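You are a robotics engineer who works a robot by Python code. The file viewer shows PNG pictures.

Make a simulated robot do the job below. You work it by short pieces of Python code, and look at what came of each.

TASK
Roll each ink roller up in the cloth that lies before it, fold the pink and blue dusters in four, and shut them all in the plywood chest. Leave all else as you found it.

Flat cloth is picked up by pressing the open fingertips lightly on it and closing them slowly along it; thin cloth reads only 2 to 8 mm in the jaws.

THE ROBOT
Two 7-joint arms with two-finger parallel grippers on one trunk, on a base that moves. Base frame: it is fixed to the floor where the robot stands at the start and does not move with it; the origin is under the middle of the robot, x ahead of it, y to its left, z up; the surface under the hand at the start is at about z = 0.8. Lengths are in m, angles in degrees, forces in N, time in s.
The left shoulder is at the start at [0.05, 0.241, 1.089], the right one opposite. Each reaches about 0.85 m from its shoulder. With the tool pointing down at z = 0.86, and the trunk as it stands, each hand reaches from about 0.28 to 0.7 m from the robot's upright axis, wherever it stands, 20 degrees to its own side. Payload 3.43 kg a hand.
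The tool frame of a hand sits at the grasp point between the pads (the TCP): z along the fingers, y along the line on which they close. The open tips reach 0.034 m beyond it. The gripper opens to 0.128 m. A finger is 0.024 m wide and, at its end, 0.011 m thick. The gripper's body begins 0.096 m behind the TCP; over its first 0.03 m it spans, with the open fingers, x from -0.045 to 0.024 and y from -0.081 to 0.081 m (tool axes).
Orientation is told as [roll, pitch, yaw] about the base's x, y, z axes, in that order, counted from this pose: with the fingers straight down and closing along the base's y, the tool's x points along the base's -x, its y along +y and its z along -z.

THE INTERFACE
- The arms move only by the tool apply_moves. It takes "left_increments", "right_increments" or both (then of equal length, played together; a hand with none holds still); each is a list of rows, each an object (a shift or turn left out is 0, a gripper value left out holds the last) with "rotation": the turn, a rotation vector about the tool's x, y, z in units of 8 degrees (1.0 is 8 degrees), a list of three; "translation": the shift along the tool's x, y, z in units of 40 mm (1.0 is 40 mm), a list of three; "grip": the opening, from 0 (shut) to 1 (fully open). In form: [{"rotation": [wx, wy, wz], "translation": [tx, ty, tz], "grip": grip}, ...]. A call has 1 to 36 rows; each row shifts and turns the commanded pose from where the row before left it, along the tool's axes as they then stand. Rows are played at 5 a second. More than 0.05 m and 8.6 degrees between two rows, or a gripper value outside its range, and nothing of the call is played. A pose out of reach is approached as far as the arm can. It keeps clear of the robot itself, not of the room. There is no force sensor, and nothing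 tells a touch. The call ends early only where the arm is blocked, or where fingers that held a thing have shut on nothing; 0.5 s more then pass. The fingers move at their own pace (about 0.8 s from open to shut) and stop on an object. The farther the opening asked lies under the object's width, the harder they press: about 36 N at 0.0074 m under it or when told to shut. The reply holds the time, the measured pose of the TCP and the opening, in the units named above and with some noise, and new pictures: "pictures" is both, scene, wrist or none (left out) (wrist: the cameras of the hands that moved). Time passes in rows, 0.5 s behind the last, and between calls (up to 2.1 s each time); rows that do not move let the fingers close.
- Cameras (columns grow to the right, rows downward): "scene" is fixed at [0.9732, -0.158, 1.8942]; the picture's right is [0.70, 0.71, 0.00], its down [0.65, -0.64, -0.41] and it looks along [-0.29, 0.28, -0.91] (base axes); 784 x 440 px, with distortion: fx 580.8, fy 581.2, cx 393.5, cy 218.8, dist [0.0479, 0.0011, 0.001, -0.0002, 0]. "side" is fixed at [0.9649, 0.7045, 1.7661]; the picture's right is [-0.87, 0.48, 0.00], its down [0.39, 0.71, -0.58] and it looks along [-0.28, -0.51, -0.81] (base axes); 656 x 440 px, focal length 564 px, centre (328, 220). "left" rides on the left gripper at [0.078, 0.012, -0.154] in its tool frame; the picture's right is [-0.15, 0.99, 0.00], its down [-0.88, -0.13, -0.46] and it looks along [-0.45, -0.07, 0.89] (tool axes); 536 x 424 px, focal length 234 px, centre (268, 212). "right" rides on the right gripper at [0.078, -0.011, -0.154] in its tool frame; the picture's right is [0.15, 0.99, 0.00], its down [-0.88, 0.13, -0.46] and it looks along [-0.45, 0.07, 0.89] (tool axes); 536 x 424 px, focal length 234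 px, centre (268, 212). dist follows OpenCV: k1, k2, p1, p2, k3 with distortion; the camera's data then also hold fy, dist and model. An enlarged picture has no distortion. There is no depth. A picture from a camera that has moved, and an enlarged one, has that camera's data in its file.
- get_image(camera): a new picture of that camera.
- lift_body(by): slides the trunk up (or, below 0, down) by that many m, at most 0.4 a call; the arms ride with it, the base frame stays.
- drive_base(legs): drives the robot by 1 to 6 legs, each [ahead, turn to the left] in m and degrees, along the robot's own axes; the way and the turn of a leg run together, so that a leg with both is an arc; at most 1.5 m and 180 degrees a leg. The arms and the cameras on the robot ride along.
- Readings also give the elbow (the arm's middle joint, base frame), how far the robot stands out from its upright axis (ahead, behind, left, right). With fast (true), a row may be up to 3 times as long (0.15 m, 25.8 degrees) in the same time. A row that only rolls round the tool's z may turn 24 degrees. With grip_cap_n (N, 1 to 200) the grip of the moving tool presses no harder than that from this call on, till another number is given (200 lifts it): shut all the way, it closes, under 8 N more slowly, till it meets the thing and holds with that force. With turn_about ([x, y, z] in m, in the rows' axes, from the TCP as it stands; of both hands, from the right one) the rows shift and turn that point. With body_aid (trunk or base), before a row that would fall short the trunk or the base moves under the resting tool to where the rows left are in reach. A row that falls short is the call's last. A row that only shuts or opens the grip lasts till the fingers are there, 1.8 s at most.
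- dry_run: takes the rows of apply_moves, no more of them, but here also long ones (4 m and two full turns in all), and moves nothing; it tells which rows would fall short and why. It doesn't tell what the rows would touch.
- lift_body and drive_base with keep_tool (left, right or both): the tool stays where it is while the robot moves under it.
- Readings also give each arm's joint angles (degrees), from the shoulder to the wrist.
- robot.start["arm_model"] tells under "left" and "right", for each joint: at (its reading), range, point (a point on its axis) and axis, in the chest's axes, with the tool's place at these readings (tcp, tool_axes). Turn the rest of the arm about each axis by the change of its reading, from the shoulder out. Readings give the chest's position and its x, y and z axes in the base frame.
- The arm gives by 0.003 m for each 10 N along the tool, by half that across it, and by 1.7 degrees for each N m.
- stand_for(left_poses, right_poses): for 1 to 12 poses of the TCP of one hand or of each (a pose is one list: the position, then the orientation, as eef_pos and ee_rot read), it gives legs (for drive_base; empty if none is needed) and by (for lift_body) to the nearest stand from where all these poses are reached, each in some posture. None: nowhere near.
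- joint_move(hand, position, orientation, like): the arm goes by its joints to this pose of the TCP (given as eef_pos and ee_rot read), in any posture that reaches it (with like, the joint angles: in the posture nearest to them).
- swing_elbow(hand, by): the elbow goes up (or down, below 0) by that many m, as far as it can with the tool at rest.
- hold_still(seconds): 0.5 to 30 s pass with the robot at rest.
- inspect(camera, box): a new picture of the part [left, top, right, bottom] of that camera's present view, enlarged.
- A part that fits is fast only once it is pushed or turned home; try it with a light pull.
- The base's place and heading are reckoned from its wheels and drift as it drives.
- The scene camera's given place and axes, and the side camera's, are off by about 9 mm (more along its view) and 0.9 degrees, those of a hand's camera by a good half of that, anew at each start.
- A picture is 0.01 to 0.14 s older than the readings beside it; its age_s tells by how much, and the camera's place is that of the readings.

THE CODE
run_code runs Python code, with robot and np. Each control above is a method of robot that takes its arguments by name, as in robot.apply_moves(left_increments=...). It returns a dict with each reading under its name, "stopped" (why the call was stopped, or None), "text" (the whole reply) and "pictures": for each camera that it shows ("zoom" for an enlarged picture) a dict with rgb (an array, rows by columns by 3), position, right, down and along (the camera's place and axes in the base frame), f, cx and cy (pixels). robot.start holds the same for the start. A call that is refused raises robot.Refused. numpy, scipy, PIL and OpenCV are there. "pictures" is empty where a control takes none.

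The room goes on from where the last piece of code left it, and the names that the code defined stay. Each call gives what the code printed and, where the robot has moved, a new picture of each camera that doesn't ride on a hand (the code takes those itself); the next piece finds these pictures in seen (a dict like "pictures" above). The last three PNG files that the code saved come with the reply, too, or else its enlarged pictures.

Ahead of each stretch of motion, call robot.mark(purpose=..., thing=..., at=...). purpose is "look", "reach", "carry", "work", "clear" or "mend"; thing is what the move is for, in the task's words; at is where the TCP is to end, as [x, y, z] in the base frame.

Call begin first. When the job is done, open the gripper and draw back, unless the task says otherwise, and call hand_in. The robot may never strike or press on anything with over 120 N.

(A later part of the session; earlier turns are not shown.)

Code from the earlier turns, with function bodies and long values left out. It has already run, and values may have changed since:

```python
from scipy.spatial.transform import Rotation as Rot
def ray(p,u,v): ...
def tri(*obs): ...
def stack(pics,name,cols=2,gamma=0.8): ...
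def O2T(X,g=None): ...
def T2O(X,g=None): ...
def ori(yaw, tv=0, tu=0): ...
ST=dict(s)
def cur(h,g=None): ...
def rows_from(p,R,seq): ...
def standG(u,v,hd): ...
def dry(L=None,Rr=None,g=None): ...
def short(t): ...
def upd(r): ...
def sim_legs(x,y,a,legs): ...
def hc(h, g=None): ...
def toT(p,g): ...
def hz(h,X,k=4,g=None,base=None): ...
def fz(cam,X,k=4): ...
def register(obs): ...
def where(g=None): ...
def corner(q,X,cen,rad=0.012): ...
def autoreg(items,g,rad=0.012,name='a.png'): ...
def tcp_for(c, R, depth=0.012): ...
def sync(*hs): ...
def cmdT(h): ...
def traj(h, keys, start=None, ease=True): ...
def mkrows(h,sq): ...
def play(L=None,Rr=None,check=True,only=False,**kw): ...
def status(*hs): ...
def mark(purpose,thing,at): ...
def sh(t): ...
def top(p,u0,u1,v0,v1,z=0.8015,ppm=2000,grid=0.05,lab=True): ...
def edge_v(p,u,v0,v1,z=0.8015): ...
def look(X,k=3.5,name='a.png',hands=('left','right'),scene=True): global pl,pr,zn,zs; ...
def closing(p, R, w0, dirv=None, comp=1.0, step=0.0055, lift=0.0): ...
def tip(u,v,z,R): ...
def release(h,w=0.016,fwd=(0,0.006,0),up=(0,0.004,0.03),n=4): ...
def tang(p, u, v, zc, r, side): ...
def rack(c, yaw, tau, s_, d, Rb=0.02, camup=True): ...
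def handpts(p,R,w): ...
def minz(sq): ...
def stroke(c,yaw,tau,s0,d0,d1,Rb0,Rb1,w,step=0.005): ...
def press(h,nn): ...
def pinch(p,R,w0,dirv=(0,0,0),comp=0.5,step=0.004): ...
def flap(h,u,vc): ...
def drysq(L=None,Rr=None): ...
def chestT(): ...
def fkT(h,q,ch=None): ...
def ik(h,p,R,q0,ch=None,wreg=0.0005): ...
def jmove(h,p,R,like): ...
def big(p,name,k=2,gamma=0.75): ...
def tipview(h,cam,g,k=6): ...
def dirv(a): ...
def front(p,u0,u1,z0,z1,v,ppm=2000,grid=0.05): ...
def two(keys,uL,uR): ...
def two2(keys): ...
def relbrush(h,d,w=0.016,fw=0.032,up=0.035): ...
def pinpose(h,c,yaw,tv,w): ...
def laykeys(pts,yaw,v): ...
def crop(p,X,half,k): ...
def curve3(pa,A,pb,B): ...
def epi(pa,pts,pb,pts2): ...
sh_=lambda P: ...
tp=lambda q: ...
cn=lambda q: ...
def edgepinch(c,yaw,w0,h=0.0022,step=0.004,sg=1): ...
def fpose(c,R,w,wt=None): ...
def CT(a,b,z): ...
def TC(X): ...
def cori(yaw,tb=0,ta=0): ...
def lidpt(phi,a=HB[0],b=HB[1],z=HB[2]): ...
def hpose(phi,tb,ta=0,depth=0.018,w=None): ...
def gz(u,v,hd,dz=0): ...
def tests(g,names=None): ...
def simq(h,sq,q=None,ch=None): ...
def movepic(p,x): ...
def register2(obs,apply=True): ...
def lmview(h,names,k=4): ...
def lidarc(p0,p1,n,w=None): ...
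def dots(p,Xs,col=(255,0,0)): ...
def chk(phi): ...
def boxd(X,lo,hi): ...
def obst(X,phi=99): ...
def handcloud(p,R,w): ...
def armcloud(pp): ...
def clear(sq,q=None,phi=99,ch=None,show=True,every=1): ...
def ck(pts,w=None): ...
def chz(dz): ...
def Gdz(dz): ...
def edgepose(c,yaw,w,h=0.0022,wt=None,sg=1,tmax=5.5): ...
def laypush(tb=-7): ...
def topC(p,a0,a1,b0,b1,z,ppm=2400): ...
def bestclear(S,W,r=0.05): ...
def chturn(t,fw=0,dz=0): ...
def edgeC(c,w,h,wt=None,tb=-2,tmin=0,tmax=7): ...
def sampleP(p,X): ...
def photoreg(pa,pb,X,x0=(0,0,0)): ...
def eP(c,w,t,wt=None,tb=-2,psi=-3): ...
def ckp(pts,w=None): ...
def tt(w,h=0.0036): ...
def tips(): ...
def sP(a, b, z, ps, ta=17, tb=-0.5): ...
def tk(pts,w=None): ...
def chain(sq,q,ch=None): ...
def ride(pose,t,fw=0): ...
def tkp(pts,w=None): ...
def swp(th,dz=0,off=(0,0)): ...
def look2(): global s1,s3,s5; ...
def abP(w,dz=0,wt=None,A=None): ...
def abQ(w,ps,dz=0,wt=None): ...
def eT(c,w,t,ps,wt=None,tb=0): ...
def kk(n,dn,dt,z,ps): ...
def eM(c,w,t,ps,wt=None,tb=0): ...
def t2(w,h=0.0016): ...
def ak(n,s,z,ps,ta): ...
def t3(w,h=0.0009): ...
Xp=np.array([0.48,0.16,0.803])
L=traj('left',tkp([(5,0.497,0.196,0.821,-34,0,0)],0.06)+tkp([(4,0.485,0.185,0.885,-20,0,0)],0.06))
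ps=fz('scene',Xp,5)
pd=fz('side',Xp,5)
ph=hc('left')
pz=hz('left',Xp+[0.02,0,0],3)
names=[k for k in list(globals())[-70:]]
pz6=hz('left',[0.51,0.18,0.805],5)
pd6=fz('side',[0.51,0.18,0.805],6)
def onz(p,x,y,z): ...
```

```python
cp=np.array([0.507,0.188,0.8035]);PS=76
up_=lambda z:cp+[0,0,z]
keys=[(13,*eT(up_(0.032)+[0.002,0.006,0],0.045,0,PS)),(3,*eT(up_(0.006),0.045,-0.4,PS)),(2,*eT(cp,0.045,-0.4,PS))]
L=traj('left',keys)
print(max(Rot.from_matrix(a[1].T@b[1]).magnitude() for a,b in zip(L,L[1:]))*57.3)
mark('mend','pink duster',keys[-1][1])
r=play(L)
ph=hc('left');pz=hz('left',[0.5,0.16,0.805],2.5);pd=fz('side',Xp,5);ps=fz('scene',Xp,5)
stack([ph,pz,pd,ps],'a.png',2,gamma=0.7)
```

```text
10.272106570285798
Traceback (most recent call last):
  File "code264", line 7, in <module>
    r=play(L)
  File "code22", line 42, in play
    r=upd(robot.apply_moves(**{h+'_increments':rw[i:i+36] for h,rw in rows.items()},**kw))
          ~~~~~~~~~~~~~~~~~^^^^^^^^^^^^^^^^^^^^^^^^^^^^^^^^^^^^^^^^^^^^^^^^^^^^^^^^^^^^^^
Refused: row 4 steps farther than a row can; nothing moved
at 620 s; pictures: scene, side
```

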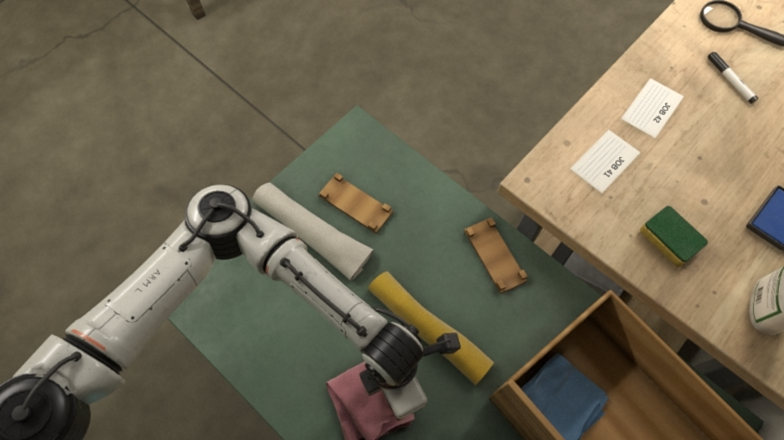

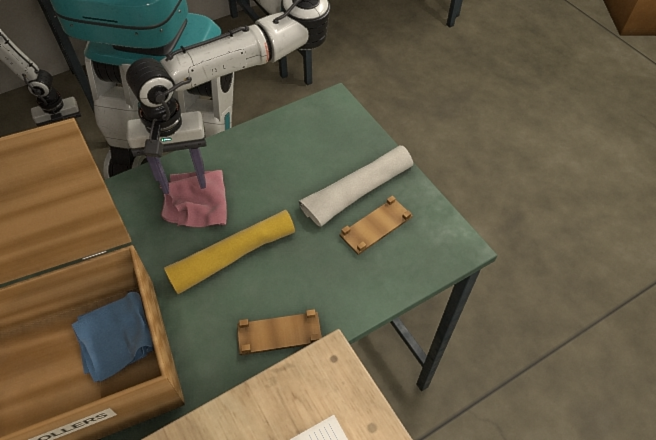

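```python
keys[0]=(16,*keys[0][1:])
L=traj('left',keys)
print(max(Rot.from_matrix(a[1].T@b[1]).magnitude() for a,b in zip(L,L[1:]))*57.3)
r=play(L)
ph=hc('left');pz=hz('left',[0.5,0.16,0.805],2.5);pd=fz('side',Xp,5);ps=fz('scene',Xp,5)
stack([ph,pz,pd,ps],'a.png',2,gamma=0.7)
```

```text
8.378722717847841
left [0.5004 0.1608 0.8385] err mm [ 0.2 -0.2  0.8] deg [ 0.2 -0.   0.1] w 0.0444 elbow [0.2  0.15 1.11] q [ 68  52 -82 102  75 -84 -12]
at 625 s; pictures: scene, side, a.png
```

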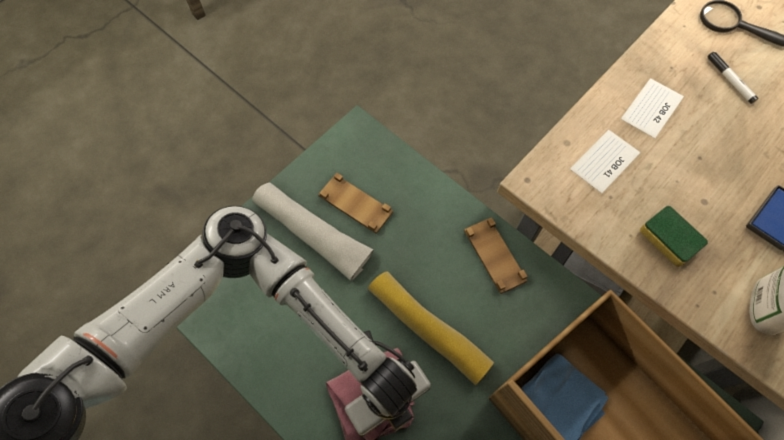

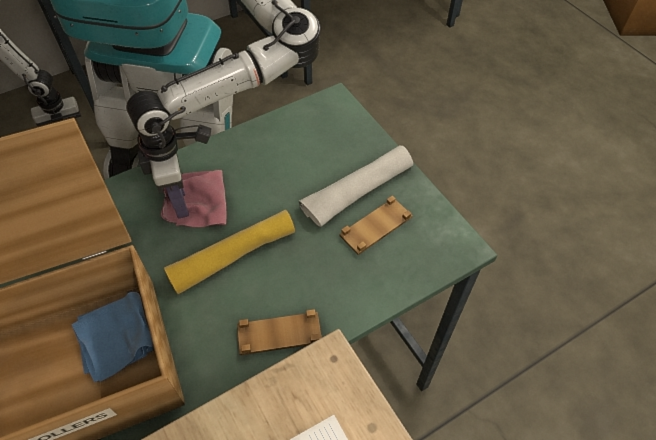

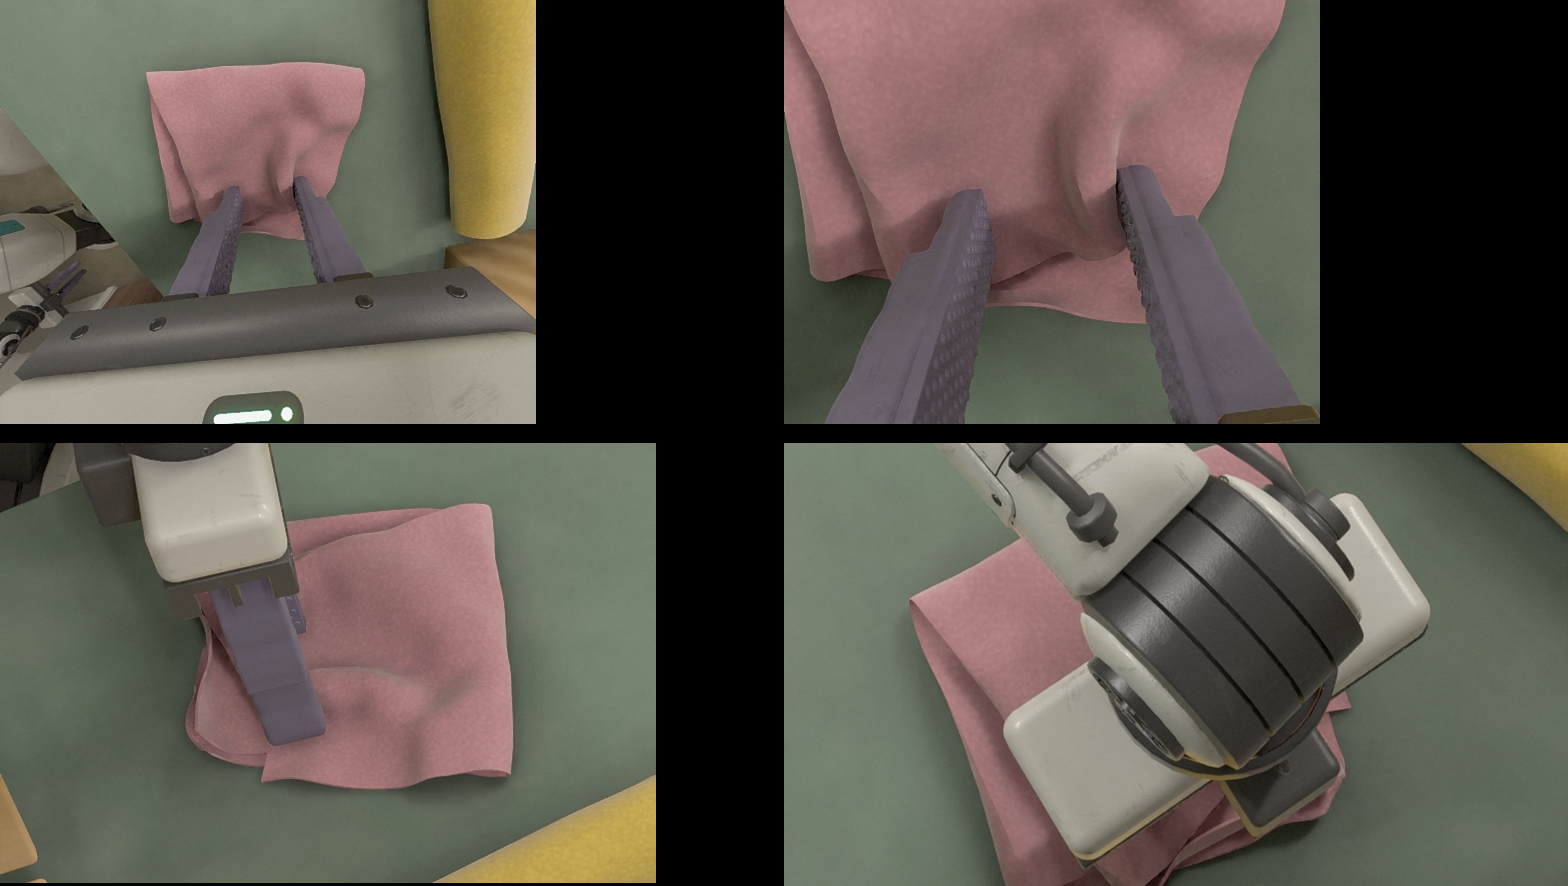

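```python
ws=[0.045,0.049,0.053,0.057,0.061,0.065,0.069,0.073,0.077,0.077]
L=[eT(cp,ws[i],-0.4,PS,wt=ws[i+1]) for i in range(len(ws)-1)]
mark('work','pink duster',L[-1][0])
r=play(L)
ph=hc('left');pz=hz('left',[0.5,0.15,0.805],2.2);pd=fz('side',Xp,5);ps=fz('scene',Xp,5)
stack([ph,pz,pd,ps],'a.png',2,gamma=0.7)
```

```text
left [0.4969 0.1466 0.8385] err mm [0.5 1.1 0.7] deg [ 0.3 -0.3  0.2] w 0.0773 elbow [0.2  0.15 1.11] q [ 68  52 -82 105  74 -84  -9]
at 627 s; pictures: scene, side, a.png
```

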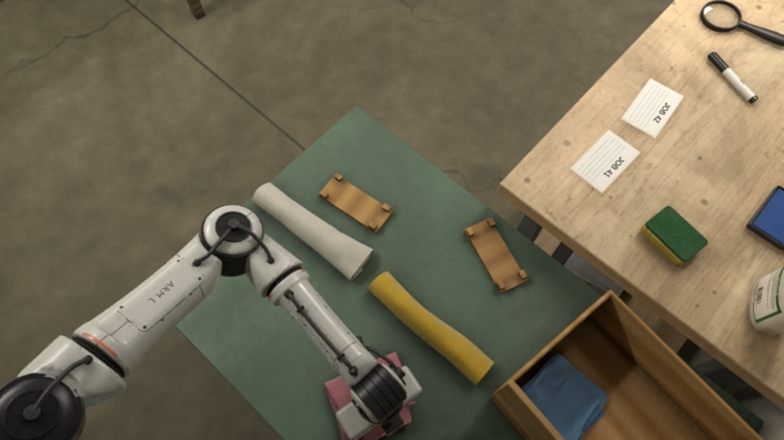

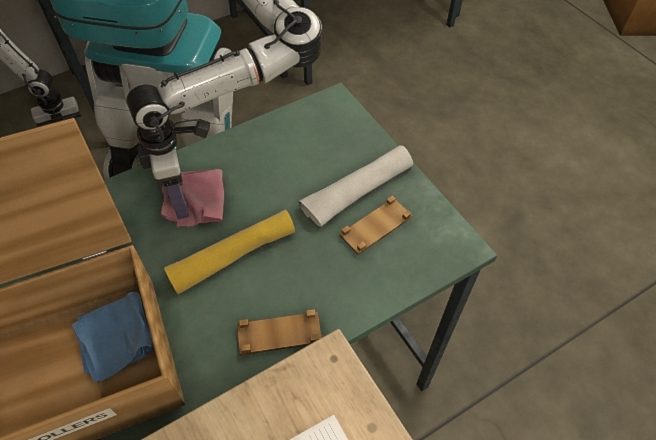

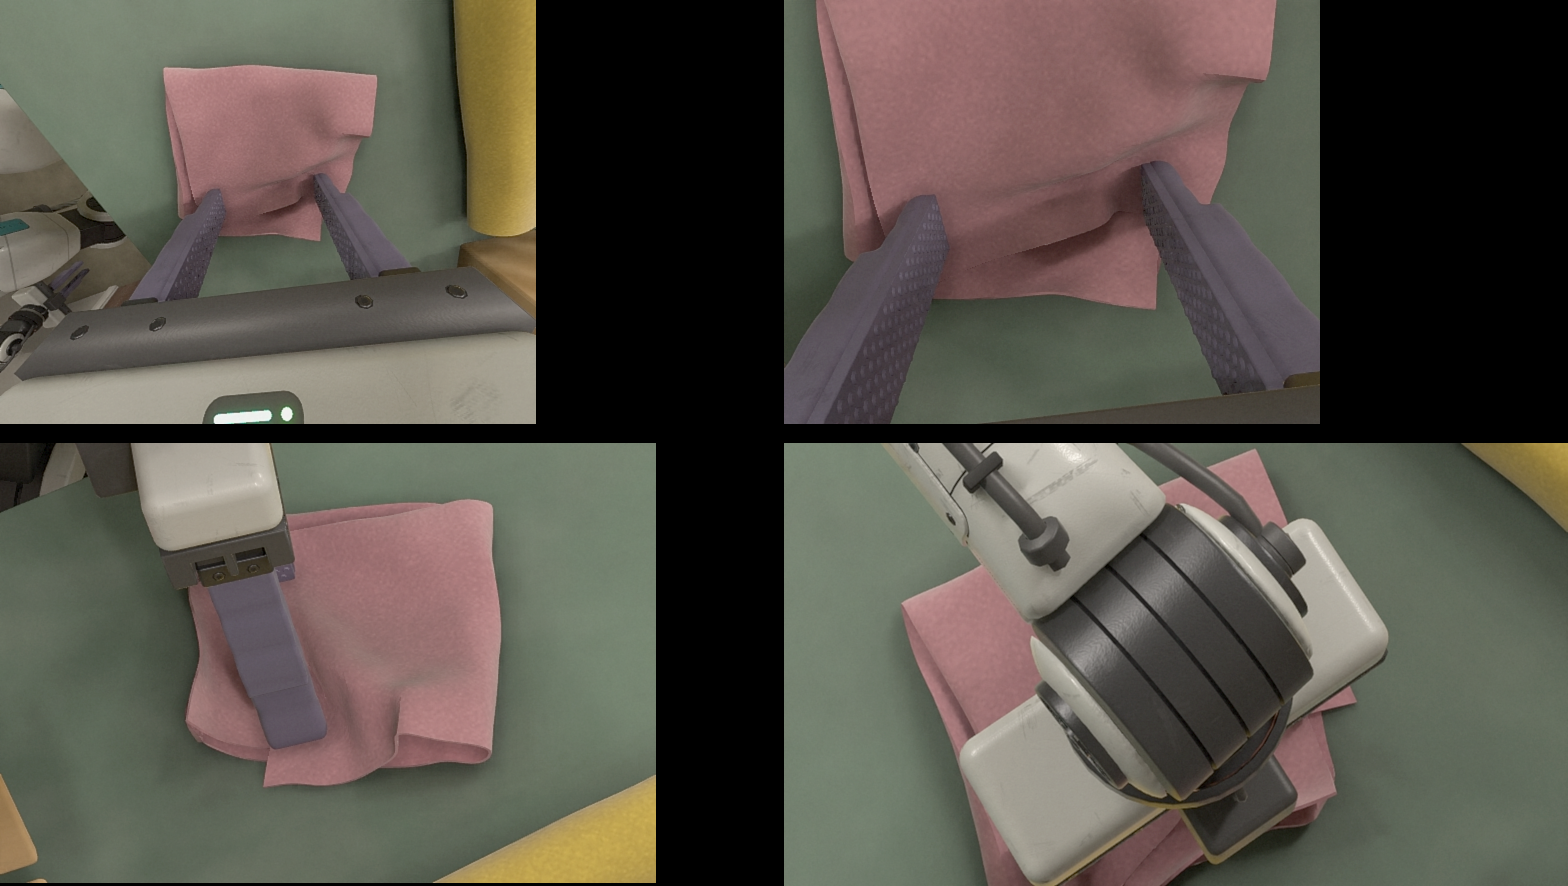

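```python
k0=eT(cp+[0,0,0.03],0.077,0,PS-4)
keys=[(3,*k0)]+tkp([(15,0.425,0.172,0.86,-19,0,0)],0.05)
L=traj('left',keys)
print(max(Rot.from_matrix(a[1].T@b[1]).magnitude() for a,b in zip(L,L[1:]))*57.3)
mark('reach','pink duster',L[-1][0])
r=play(L)
Xp=np.array([0.46,0.16,0.803])
ps=fz('scene',Xp,5);pd=fz('side',Xp,5);ph=hc('left');pz=hz('left',Xp,1.8)
stack([top(ps,0.34,0.60,0.03,0.29,ppm=2400),top(pd,0.34,0.60,0.03,0.29,ppm=2400),top(ph,0.34,0.60,0.03,0.29,ppm=2400),pz],'a.png',2)
stack([ps,pd],'b.png',2)
```

```text
8.155657647281652
left [0.4245 0.1717 0.8927] err mm [-0.5 -0.3 -1.3] deg [-0.2 -0.2  0.1] w 0.0504 elbow [0.13 0.14 1.15] q [  74   67  -82  113   82  -86 -111]
at 631 s; pictures: scene, side, a.png, b.png
```

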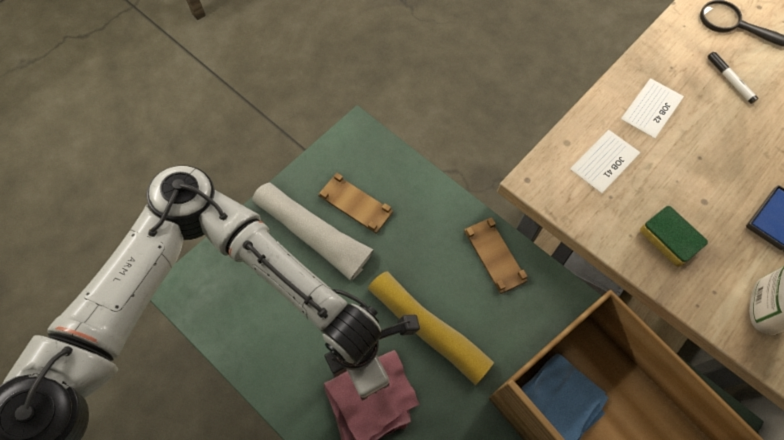

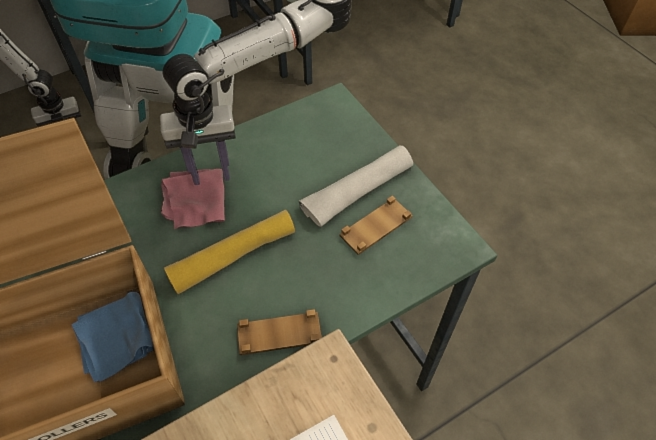

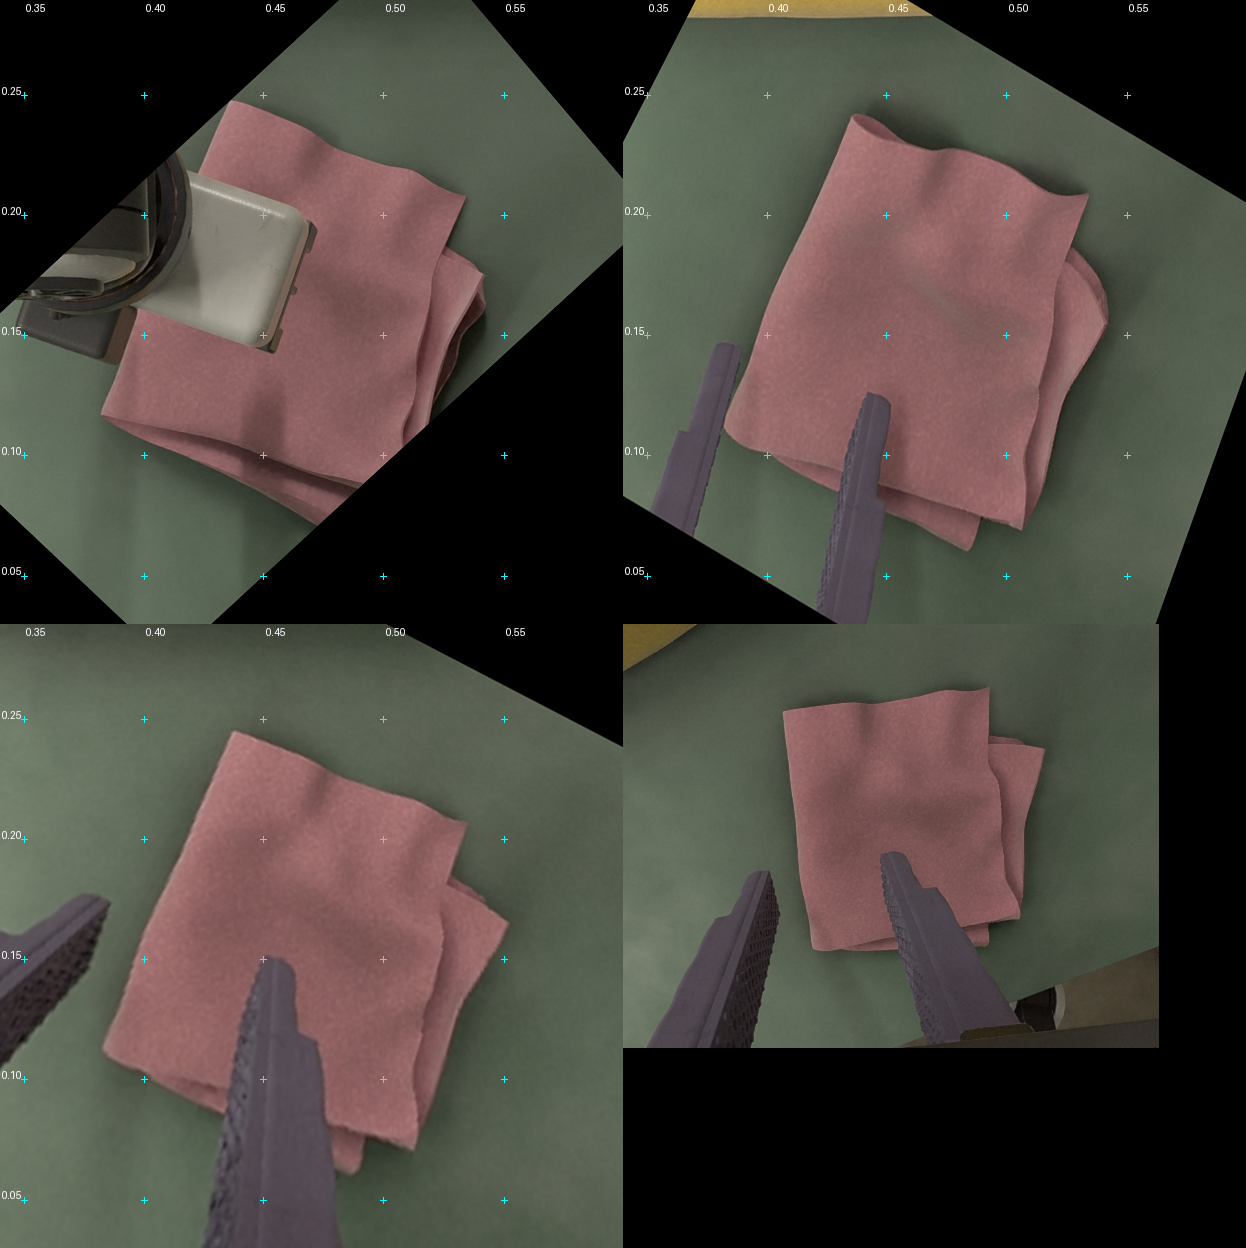

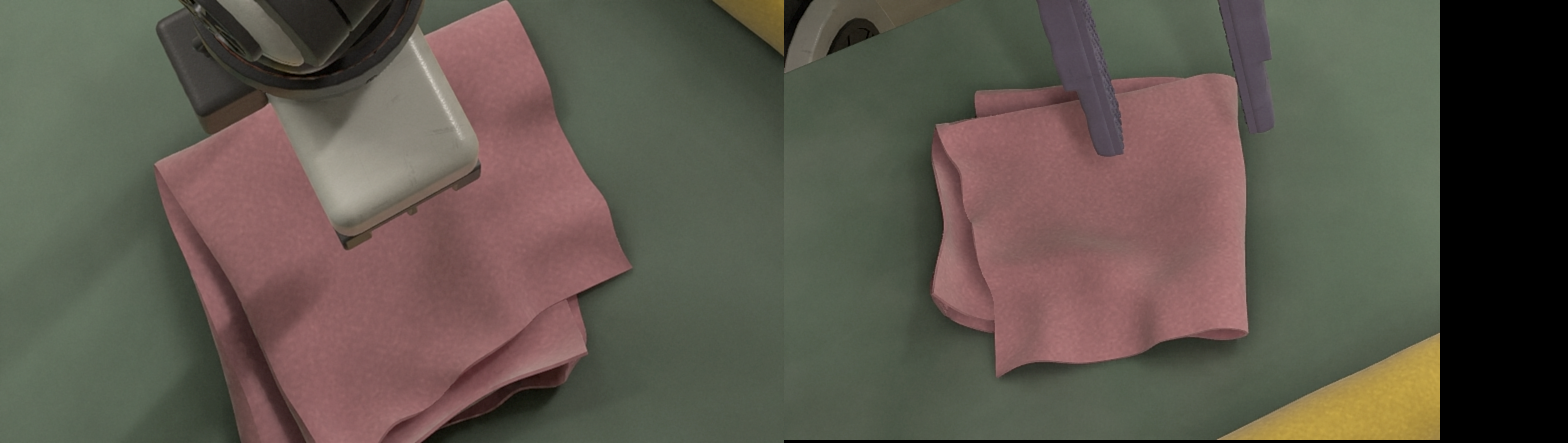

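```python
cp=np.array([0.538,0.166,0.803]);PS=51
keys=[(13,*eT(cp+[0,0,0.03],0.044,0,PS)),(3,*eT(cp+[0,0,0.006],0.044,-0.9,PS)),(2,*eT(cp,0.044,-0.9,PS))]
L=traj('left',keys)
print(max(Rot.from_matrix(a[1].T@b[1]).magnitude() for a,b in zip(L,L[1:]))*57.3)
q0=np.array(ST['left_joints']) if 'left_joints' in ST else None
print([k for k in ST])
```

```text
7.407204254365343
['stopped', 'text', 'clock', 'left_eef_pos', 'left_ee_rot', 'left_width', 'left_joint angles', 'left_elbow', 'right_eef_pos', 'right_ee_rot', 'right_width', 'right_joint angles', 'right_elbow', 'trunk travel left (down, up)', 'robot x, y, heading', 'stands out', 'chest position', 'chest axes', 'pictures', 'arm_model', 'cut short', "left joints allow a turn about the tool's z of", "right joints allow a turn about the tool's z of", 'taken']
at 631 s; pictures: none, as the robot has not moved
```

```python
o=clear(L,every=6)
if min(x[1] for x in o)>0.012:
    mark('mend','pink duster',keys[-1][1])
    r=play(L)
    ph=hc('left');pz=hz('left',[0.51,0.16,0.805],2.5);pd=fz('side',Xp,5);ps=fz('scene',Xp,5)
    stack([ph,pz,pd,ps],'a.png',2,gamma=0.7)
```

```text
5 arm 0.122 hand-lid 0.100 hand-wall 0.131 ik 0.0 [ 74.  58. -82. 109.  80. -88. -72.] [0.17 0.15 1.14]
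11 arm 0.099 hand-lid 0.083 hand-wall 0.107 ik 0.0 [ 72.  49. -81. 104.  78. -88. -34.] [0.22 0.16 1.12]
17 arm 0.098 hand-lid 0.084 hand-wall 0.099 ik 0.0 [ 69.  48. -83. 101.  75. -85. -34.] [0.22 0.16 1.11]
MIN arm 0.097 hand-lid 0.083 hand-wall 0.099
left [0.5212 0.1445 0.838 ] err mm [ 0.2 -0.5  0.6] deg [ 0.4 -0.   0.2] w 0.0444 elbow [0.22 0.16 1.11] q [ 69  48 -83 101  75 -85 -33]
at 635 s; pictures: scene, side, a.png
```

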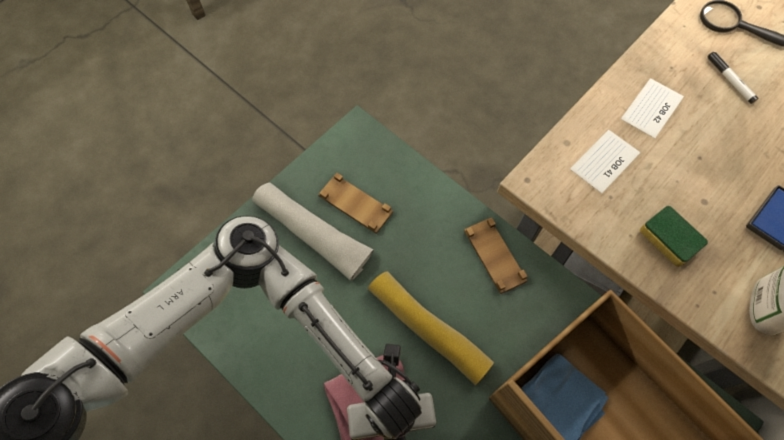

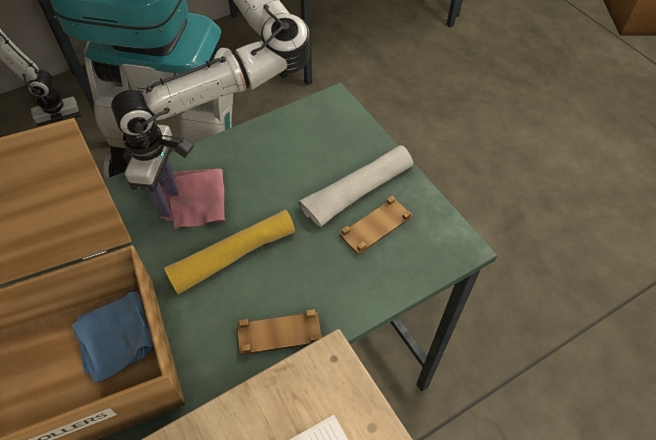

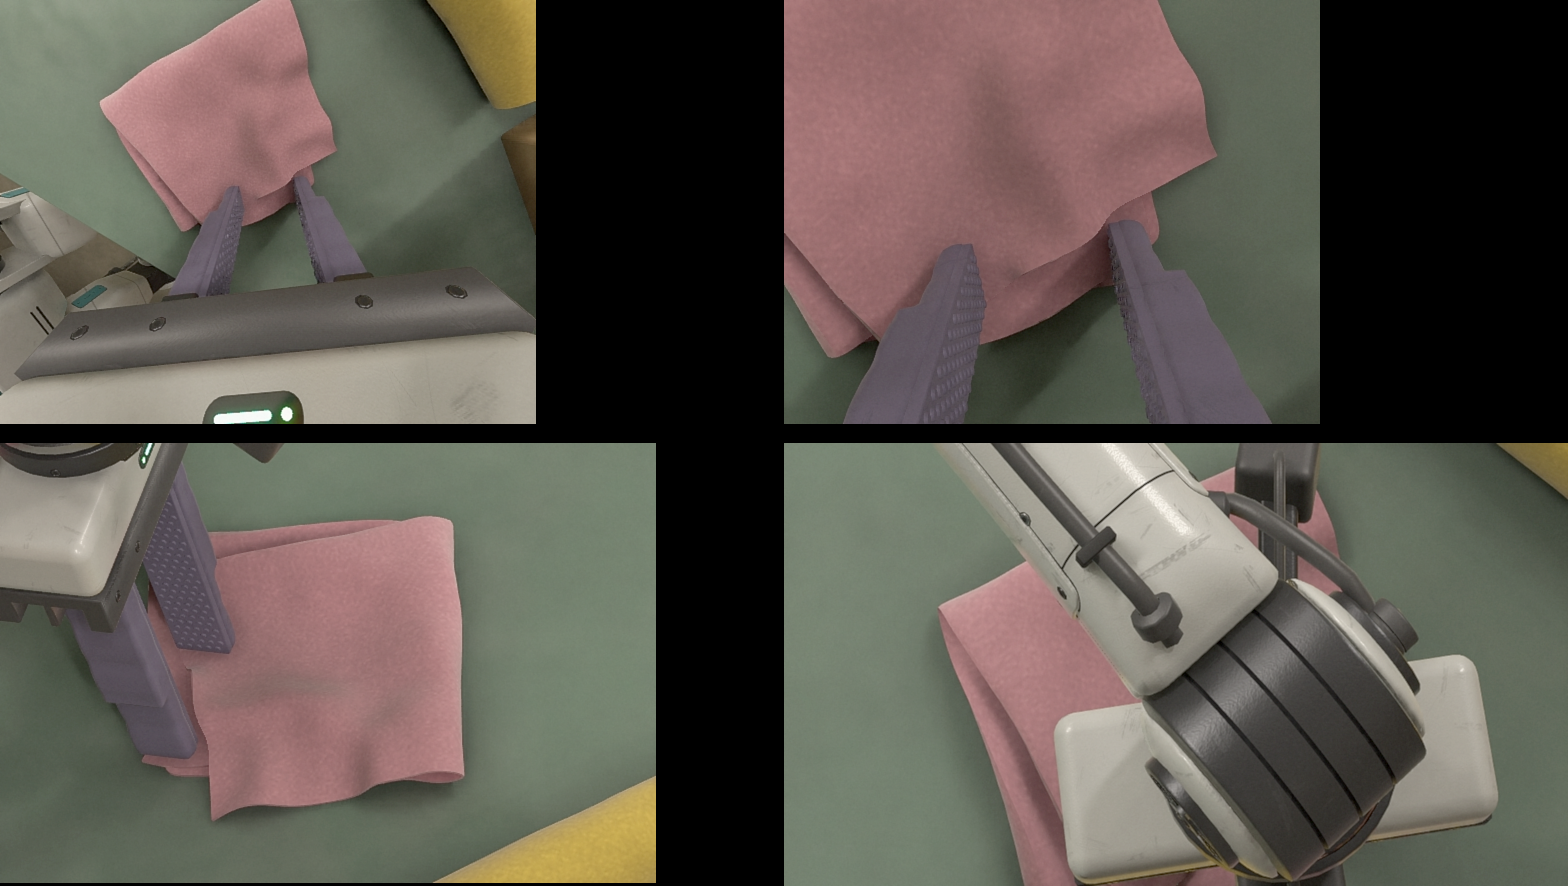

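```python
ws=[0.044,0.048,0.052,0.056,0.060,0.064,0.068,0.068]
L=[eT(cp,ws[i],-0.9,PS+9*min(i,6)/6,wt=ws[i+1]) for i in range(len(ws)-1)]
mark('work','pink duster',L[-1][0])
r=play(L)
ph=hc('left');pz=hz('left',[0.5,0.15,0.805],2.2);pd=fz('side',Xp,5);ps=fz('scene',Xp,5)
stack([ph,pz,pd,top(pd,0.34,0.60,0.03,0.29,ppm=1700)],'a.png',2,gamma=0.7)
```

```text
left [0.5191 0.1326 0.8378] err mm [0.6 0.4 0.2] deg [-0.  -0.   0.1] w 0.0682 elbow [0.22 0.16 1.1 ] q [ 68  48 -82 103  75 -86 -23]
at 637 s; pictures: scene, side, a.png
```

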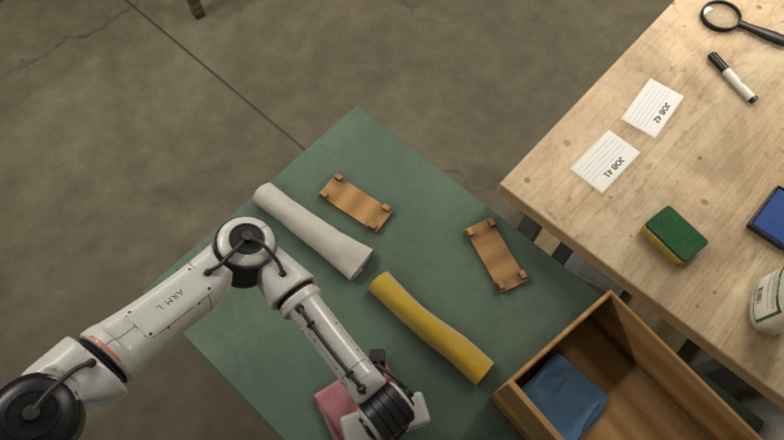

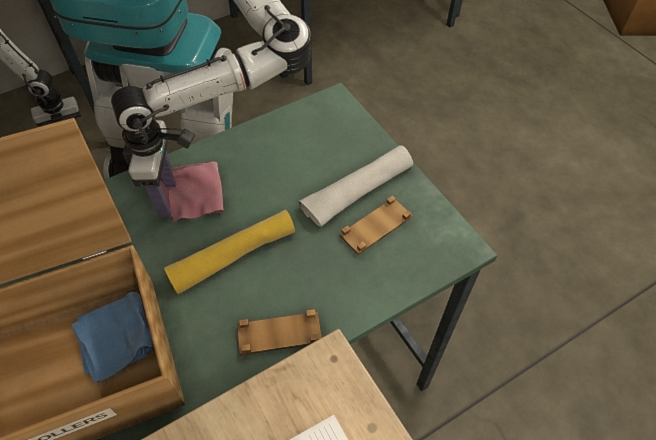

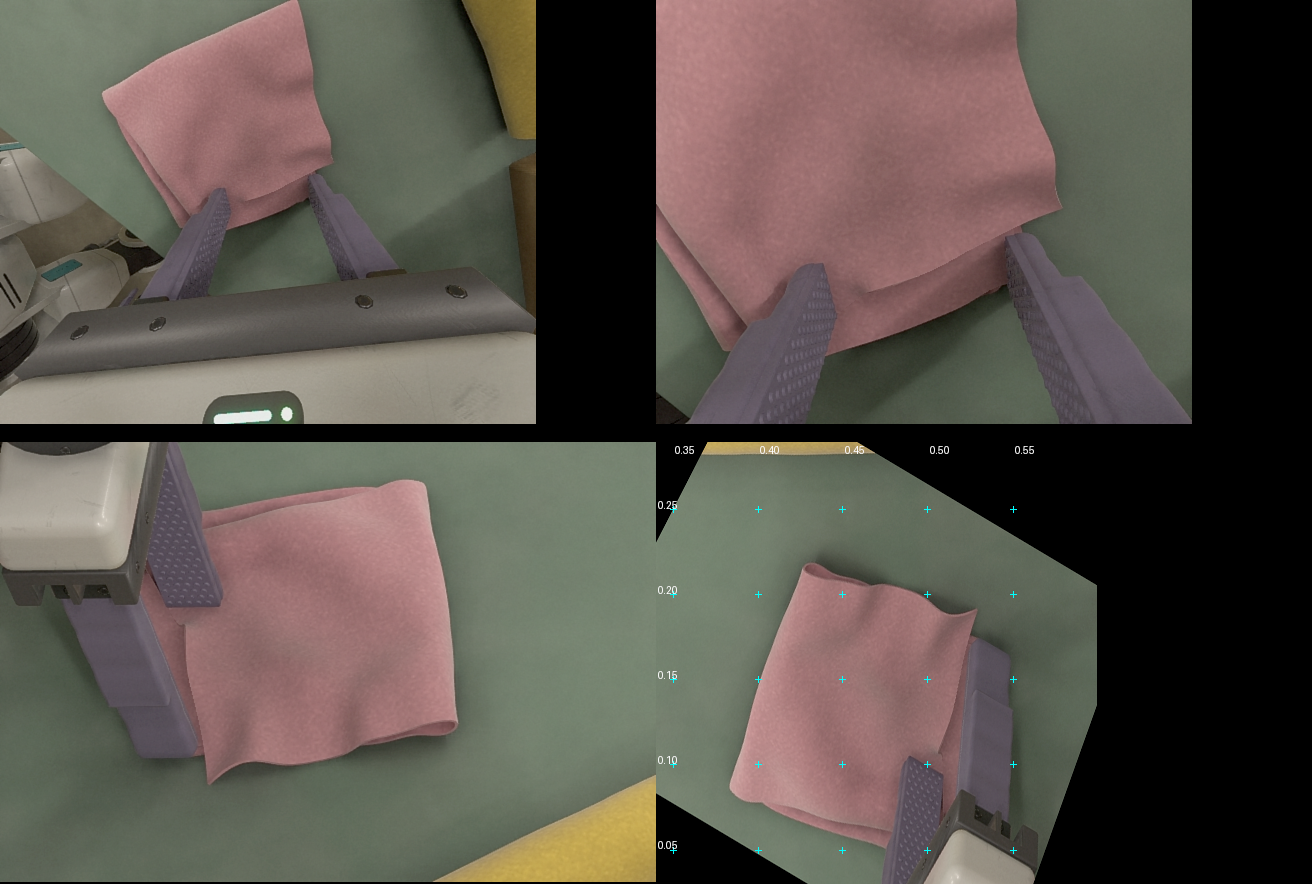

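```python
k0=eT(cp+[0,0,0.03],0.068,0,57)
keys=[(3,*k0)]+tkp([(12,0.417,0.148,0.85,-18,0,0)],0.05)
L=traj('left',keys)
print(max(Rot.from_matrix(a[1].T@b[1]).magnitude() for a,b in zip(L,L[1:]))*57.3)
mark('reach','pink duster',L[-1][0])
r=play(L)
Xp=np.array([0.46,0.14,0.803])
ps=fz('scene',Xp,5);pd=fz('side',Xp,5);ph=hc('left');pz=hz('left',Xp,1.7)
stack([top(ps,0.34,0.60,0.0,0.26,ppm=2400),top(pd,0.34,0.60,0.0,0.26,ppm=2400),top(ph,0.34,0.60,0.0,0.26,ppm=2400),pz],'a.png',2)
stack([ps,pd],'b.png',2)
```

```text
8.465429965121066
left [0.4165 0.1473 0.8825] err mm [-0.5 -0.7 -1.5] deg [ 0.  -0.2  0. ] w 0.0504 elbow [0.12 0.14 1.15] q [  71   69  -81  119   80  -85 -106]
at 640 s; pictures: scene, side, a.png, b.png
```

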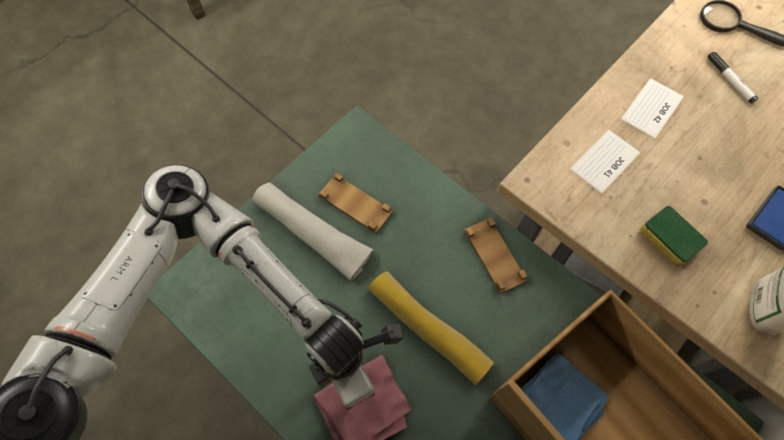

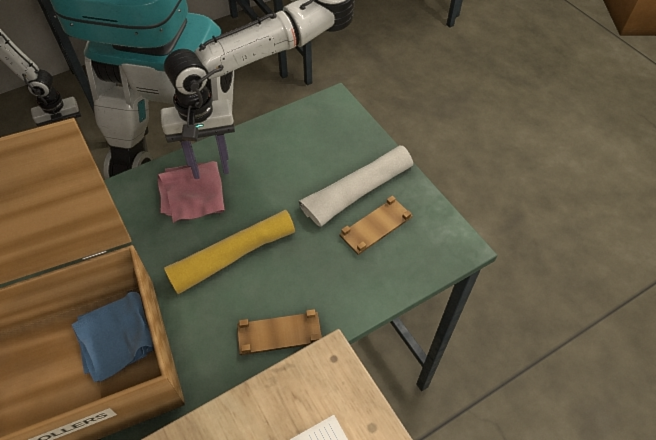

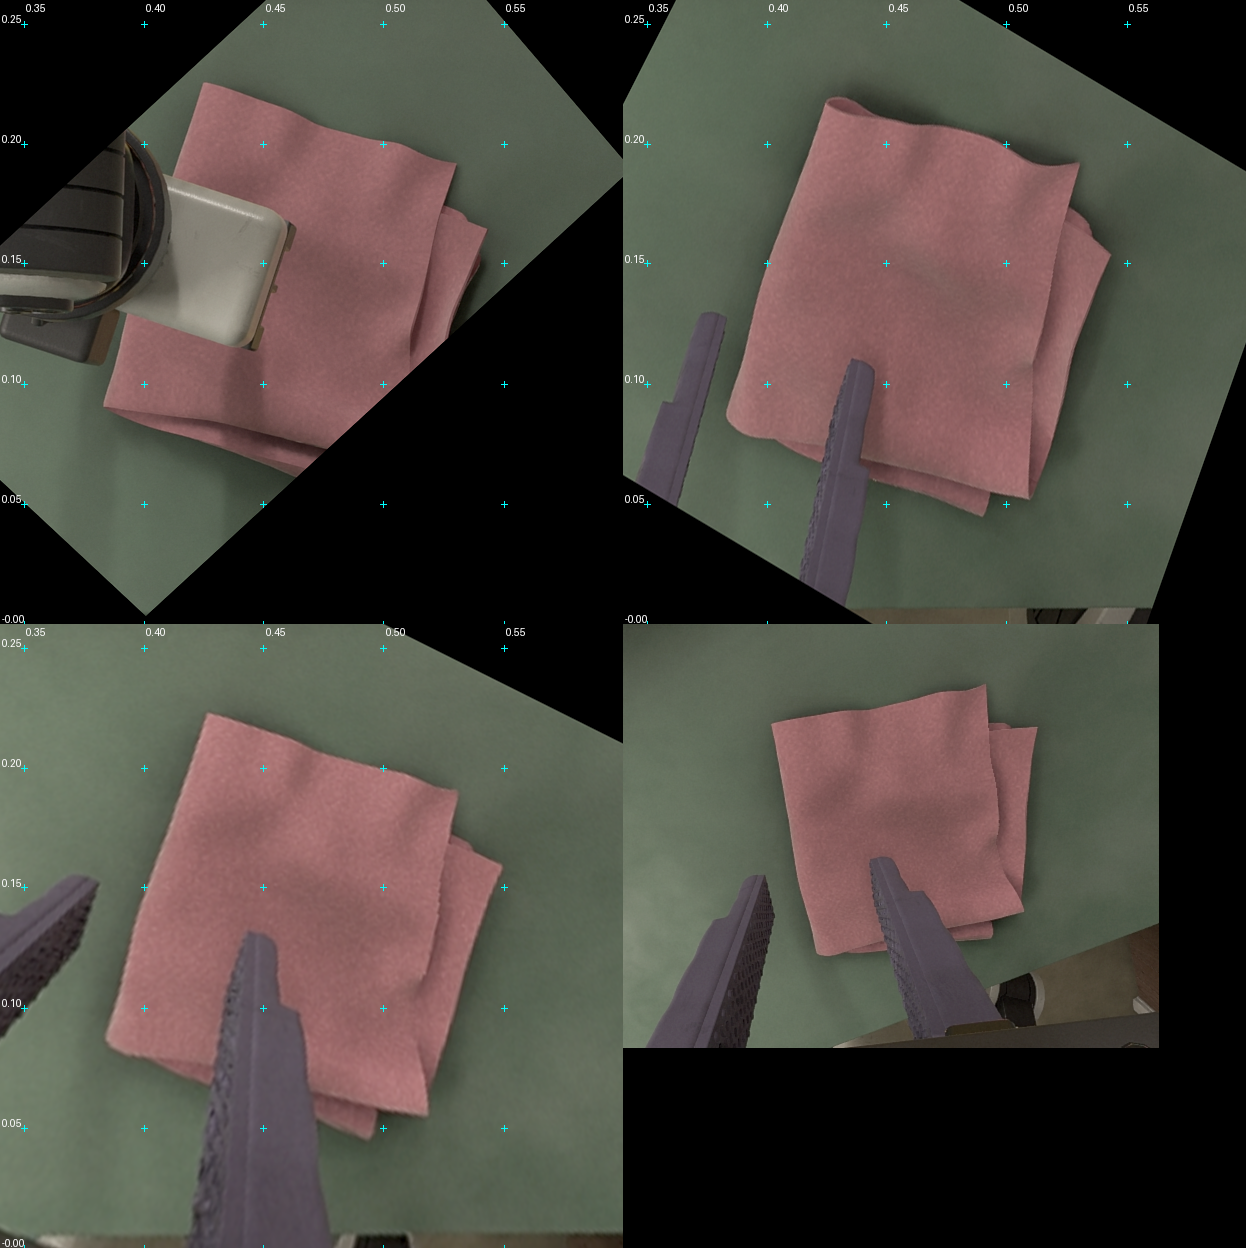

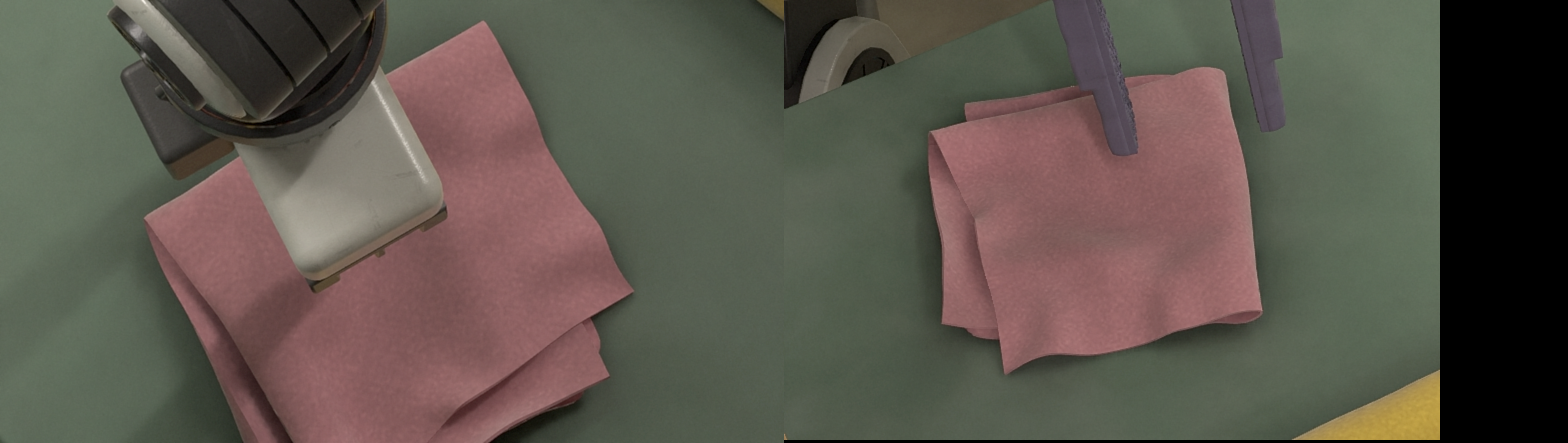

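```python
PS=-17;n_=np.array([np.cos(np.radians(PS)),np.sin(np.radians(PS)),0])
E0=np.array([0.4025,0.154,0.8033]);cp=E0+n_*(0.036+0.0055);h_=0.0036
ws=[0.047,0.043,0.039,0.035,0.031,0.027,0.023,0.019,0.015,0.012]
keys=[(4,*eT(cp+[0,0,0.007],0.047,t2(0.047,h_),PS)),(2,*eT(cp,0.047,t2(0.047,h_),PS))]
L=traj('left',keys)
mark('reach','pink duster',L[-1][0])
L+=[eT(cp,ws[i],t2(ws[i],h_),PS,wt=ws[i+1]) for i in range(len(ws)-1)]
L+=[eT(cp,0.012,5.5,PS,wt=0.0)]+[eT(cp,0.009,5.5,PS,wt=0.0)]*3
r=play(L)
ph=hc('left');pz=hz('left',[0.44,0.15,0.805],2.2);pd=fz('side',Xp,5);ps=fz('scene',Xp,5)
stack([ph,pz,pd,ps],'a.png',2,gamma=0.7)
```

```text
left [0.4293 0.1463 0.8378] err mm [-0.3  0.6  1.6] deg [ 0.  -0.   0.1] w 0.0079 elbow [0.11 0.13 1.14] q [  67   69  -85  116   77  -73 -107]
at 645 s; pictures: scene, side, a.png
```

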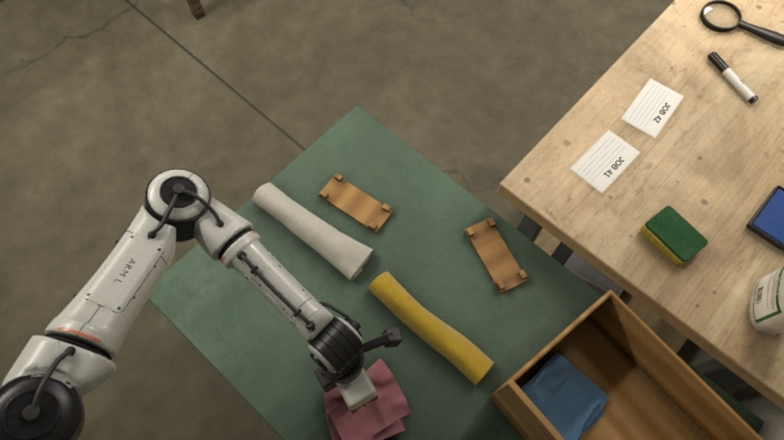

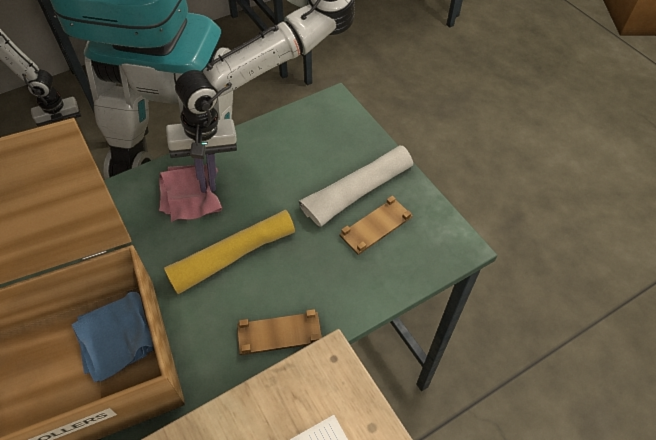

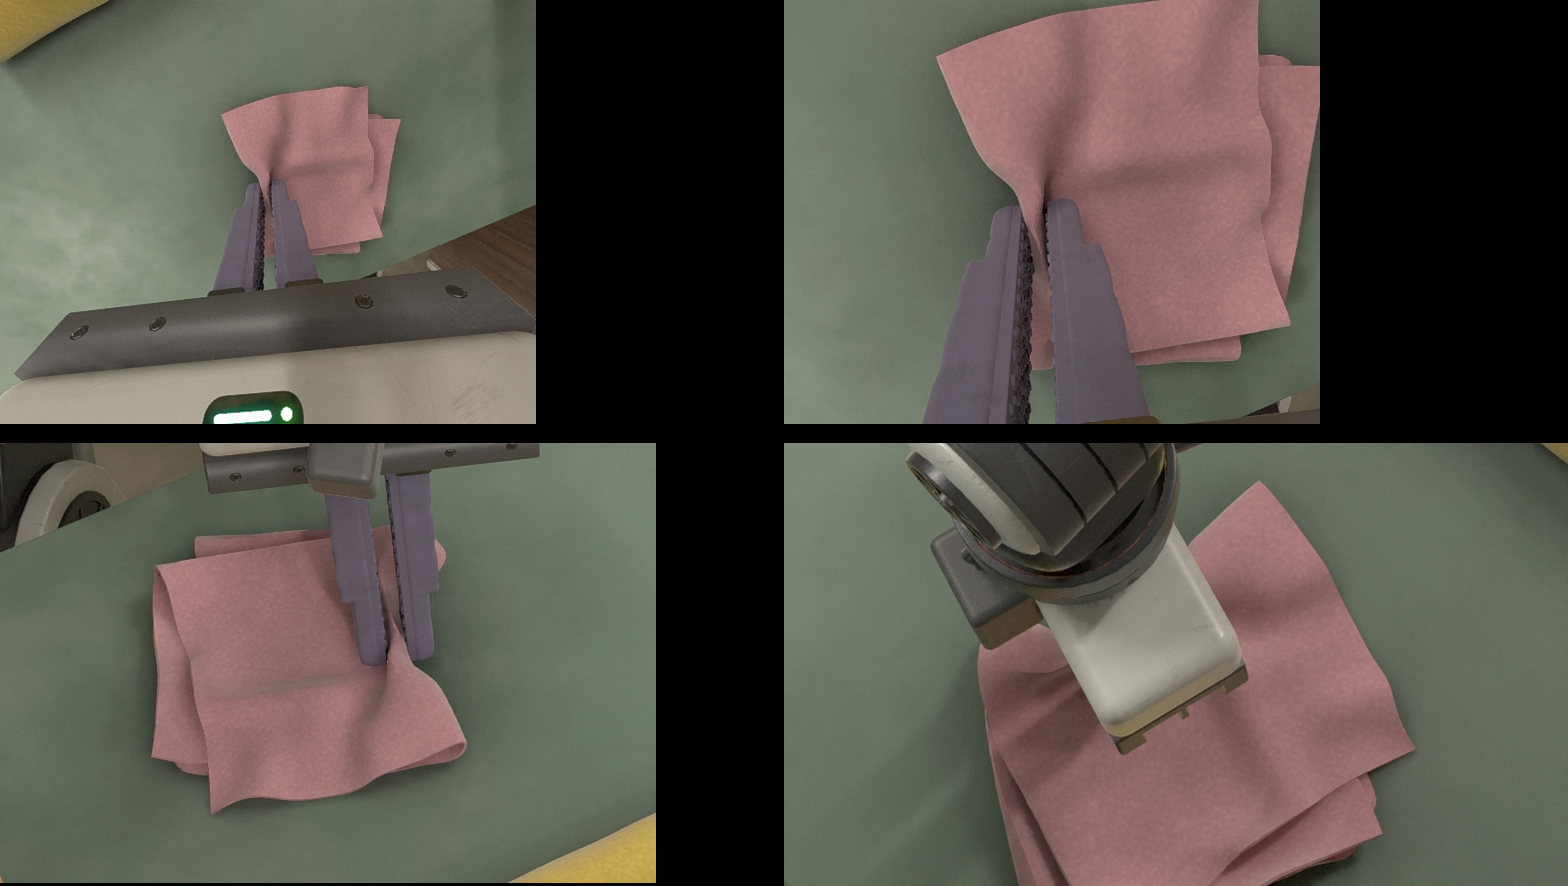

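```python
print(where())
```

```text
[ 0.388  -0.3464 47.626 ]
at 645 s; pictures: none, as the robot has not moved
```

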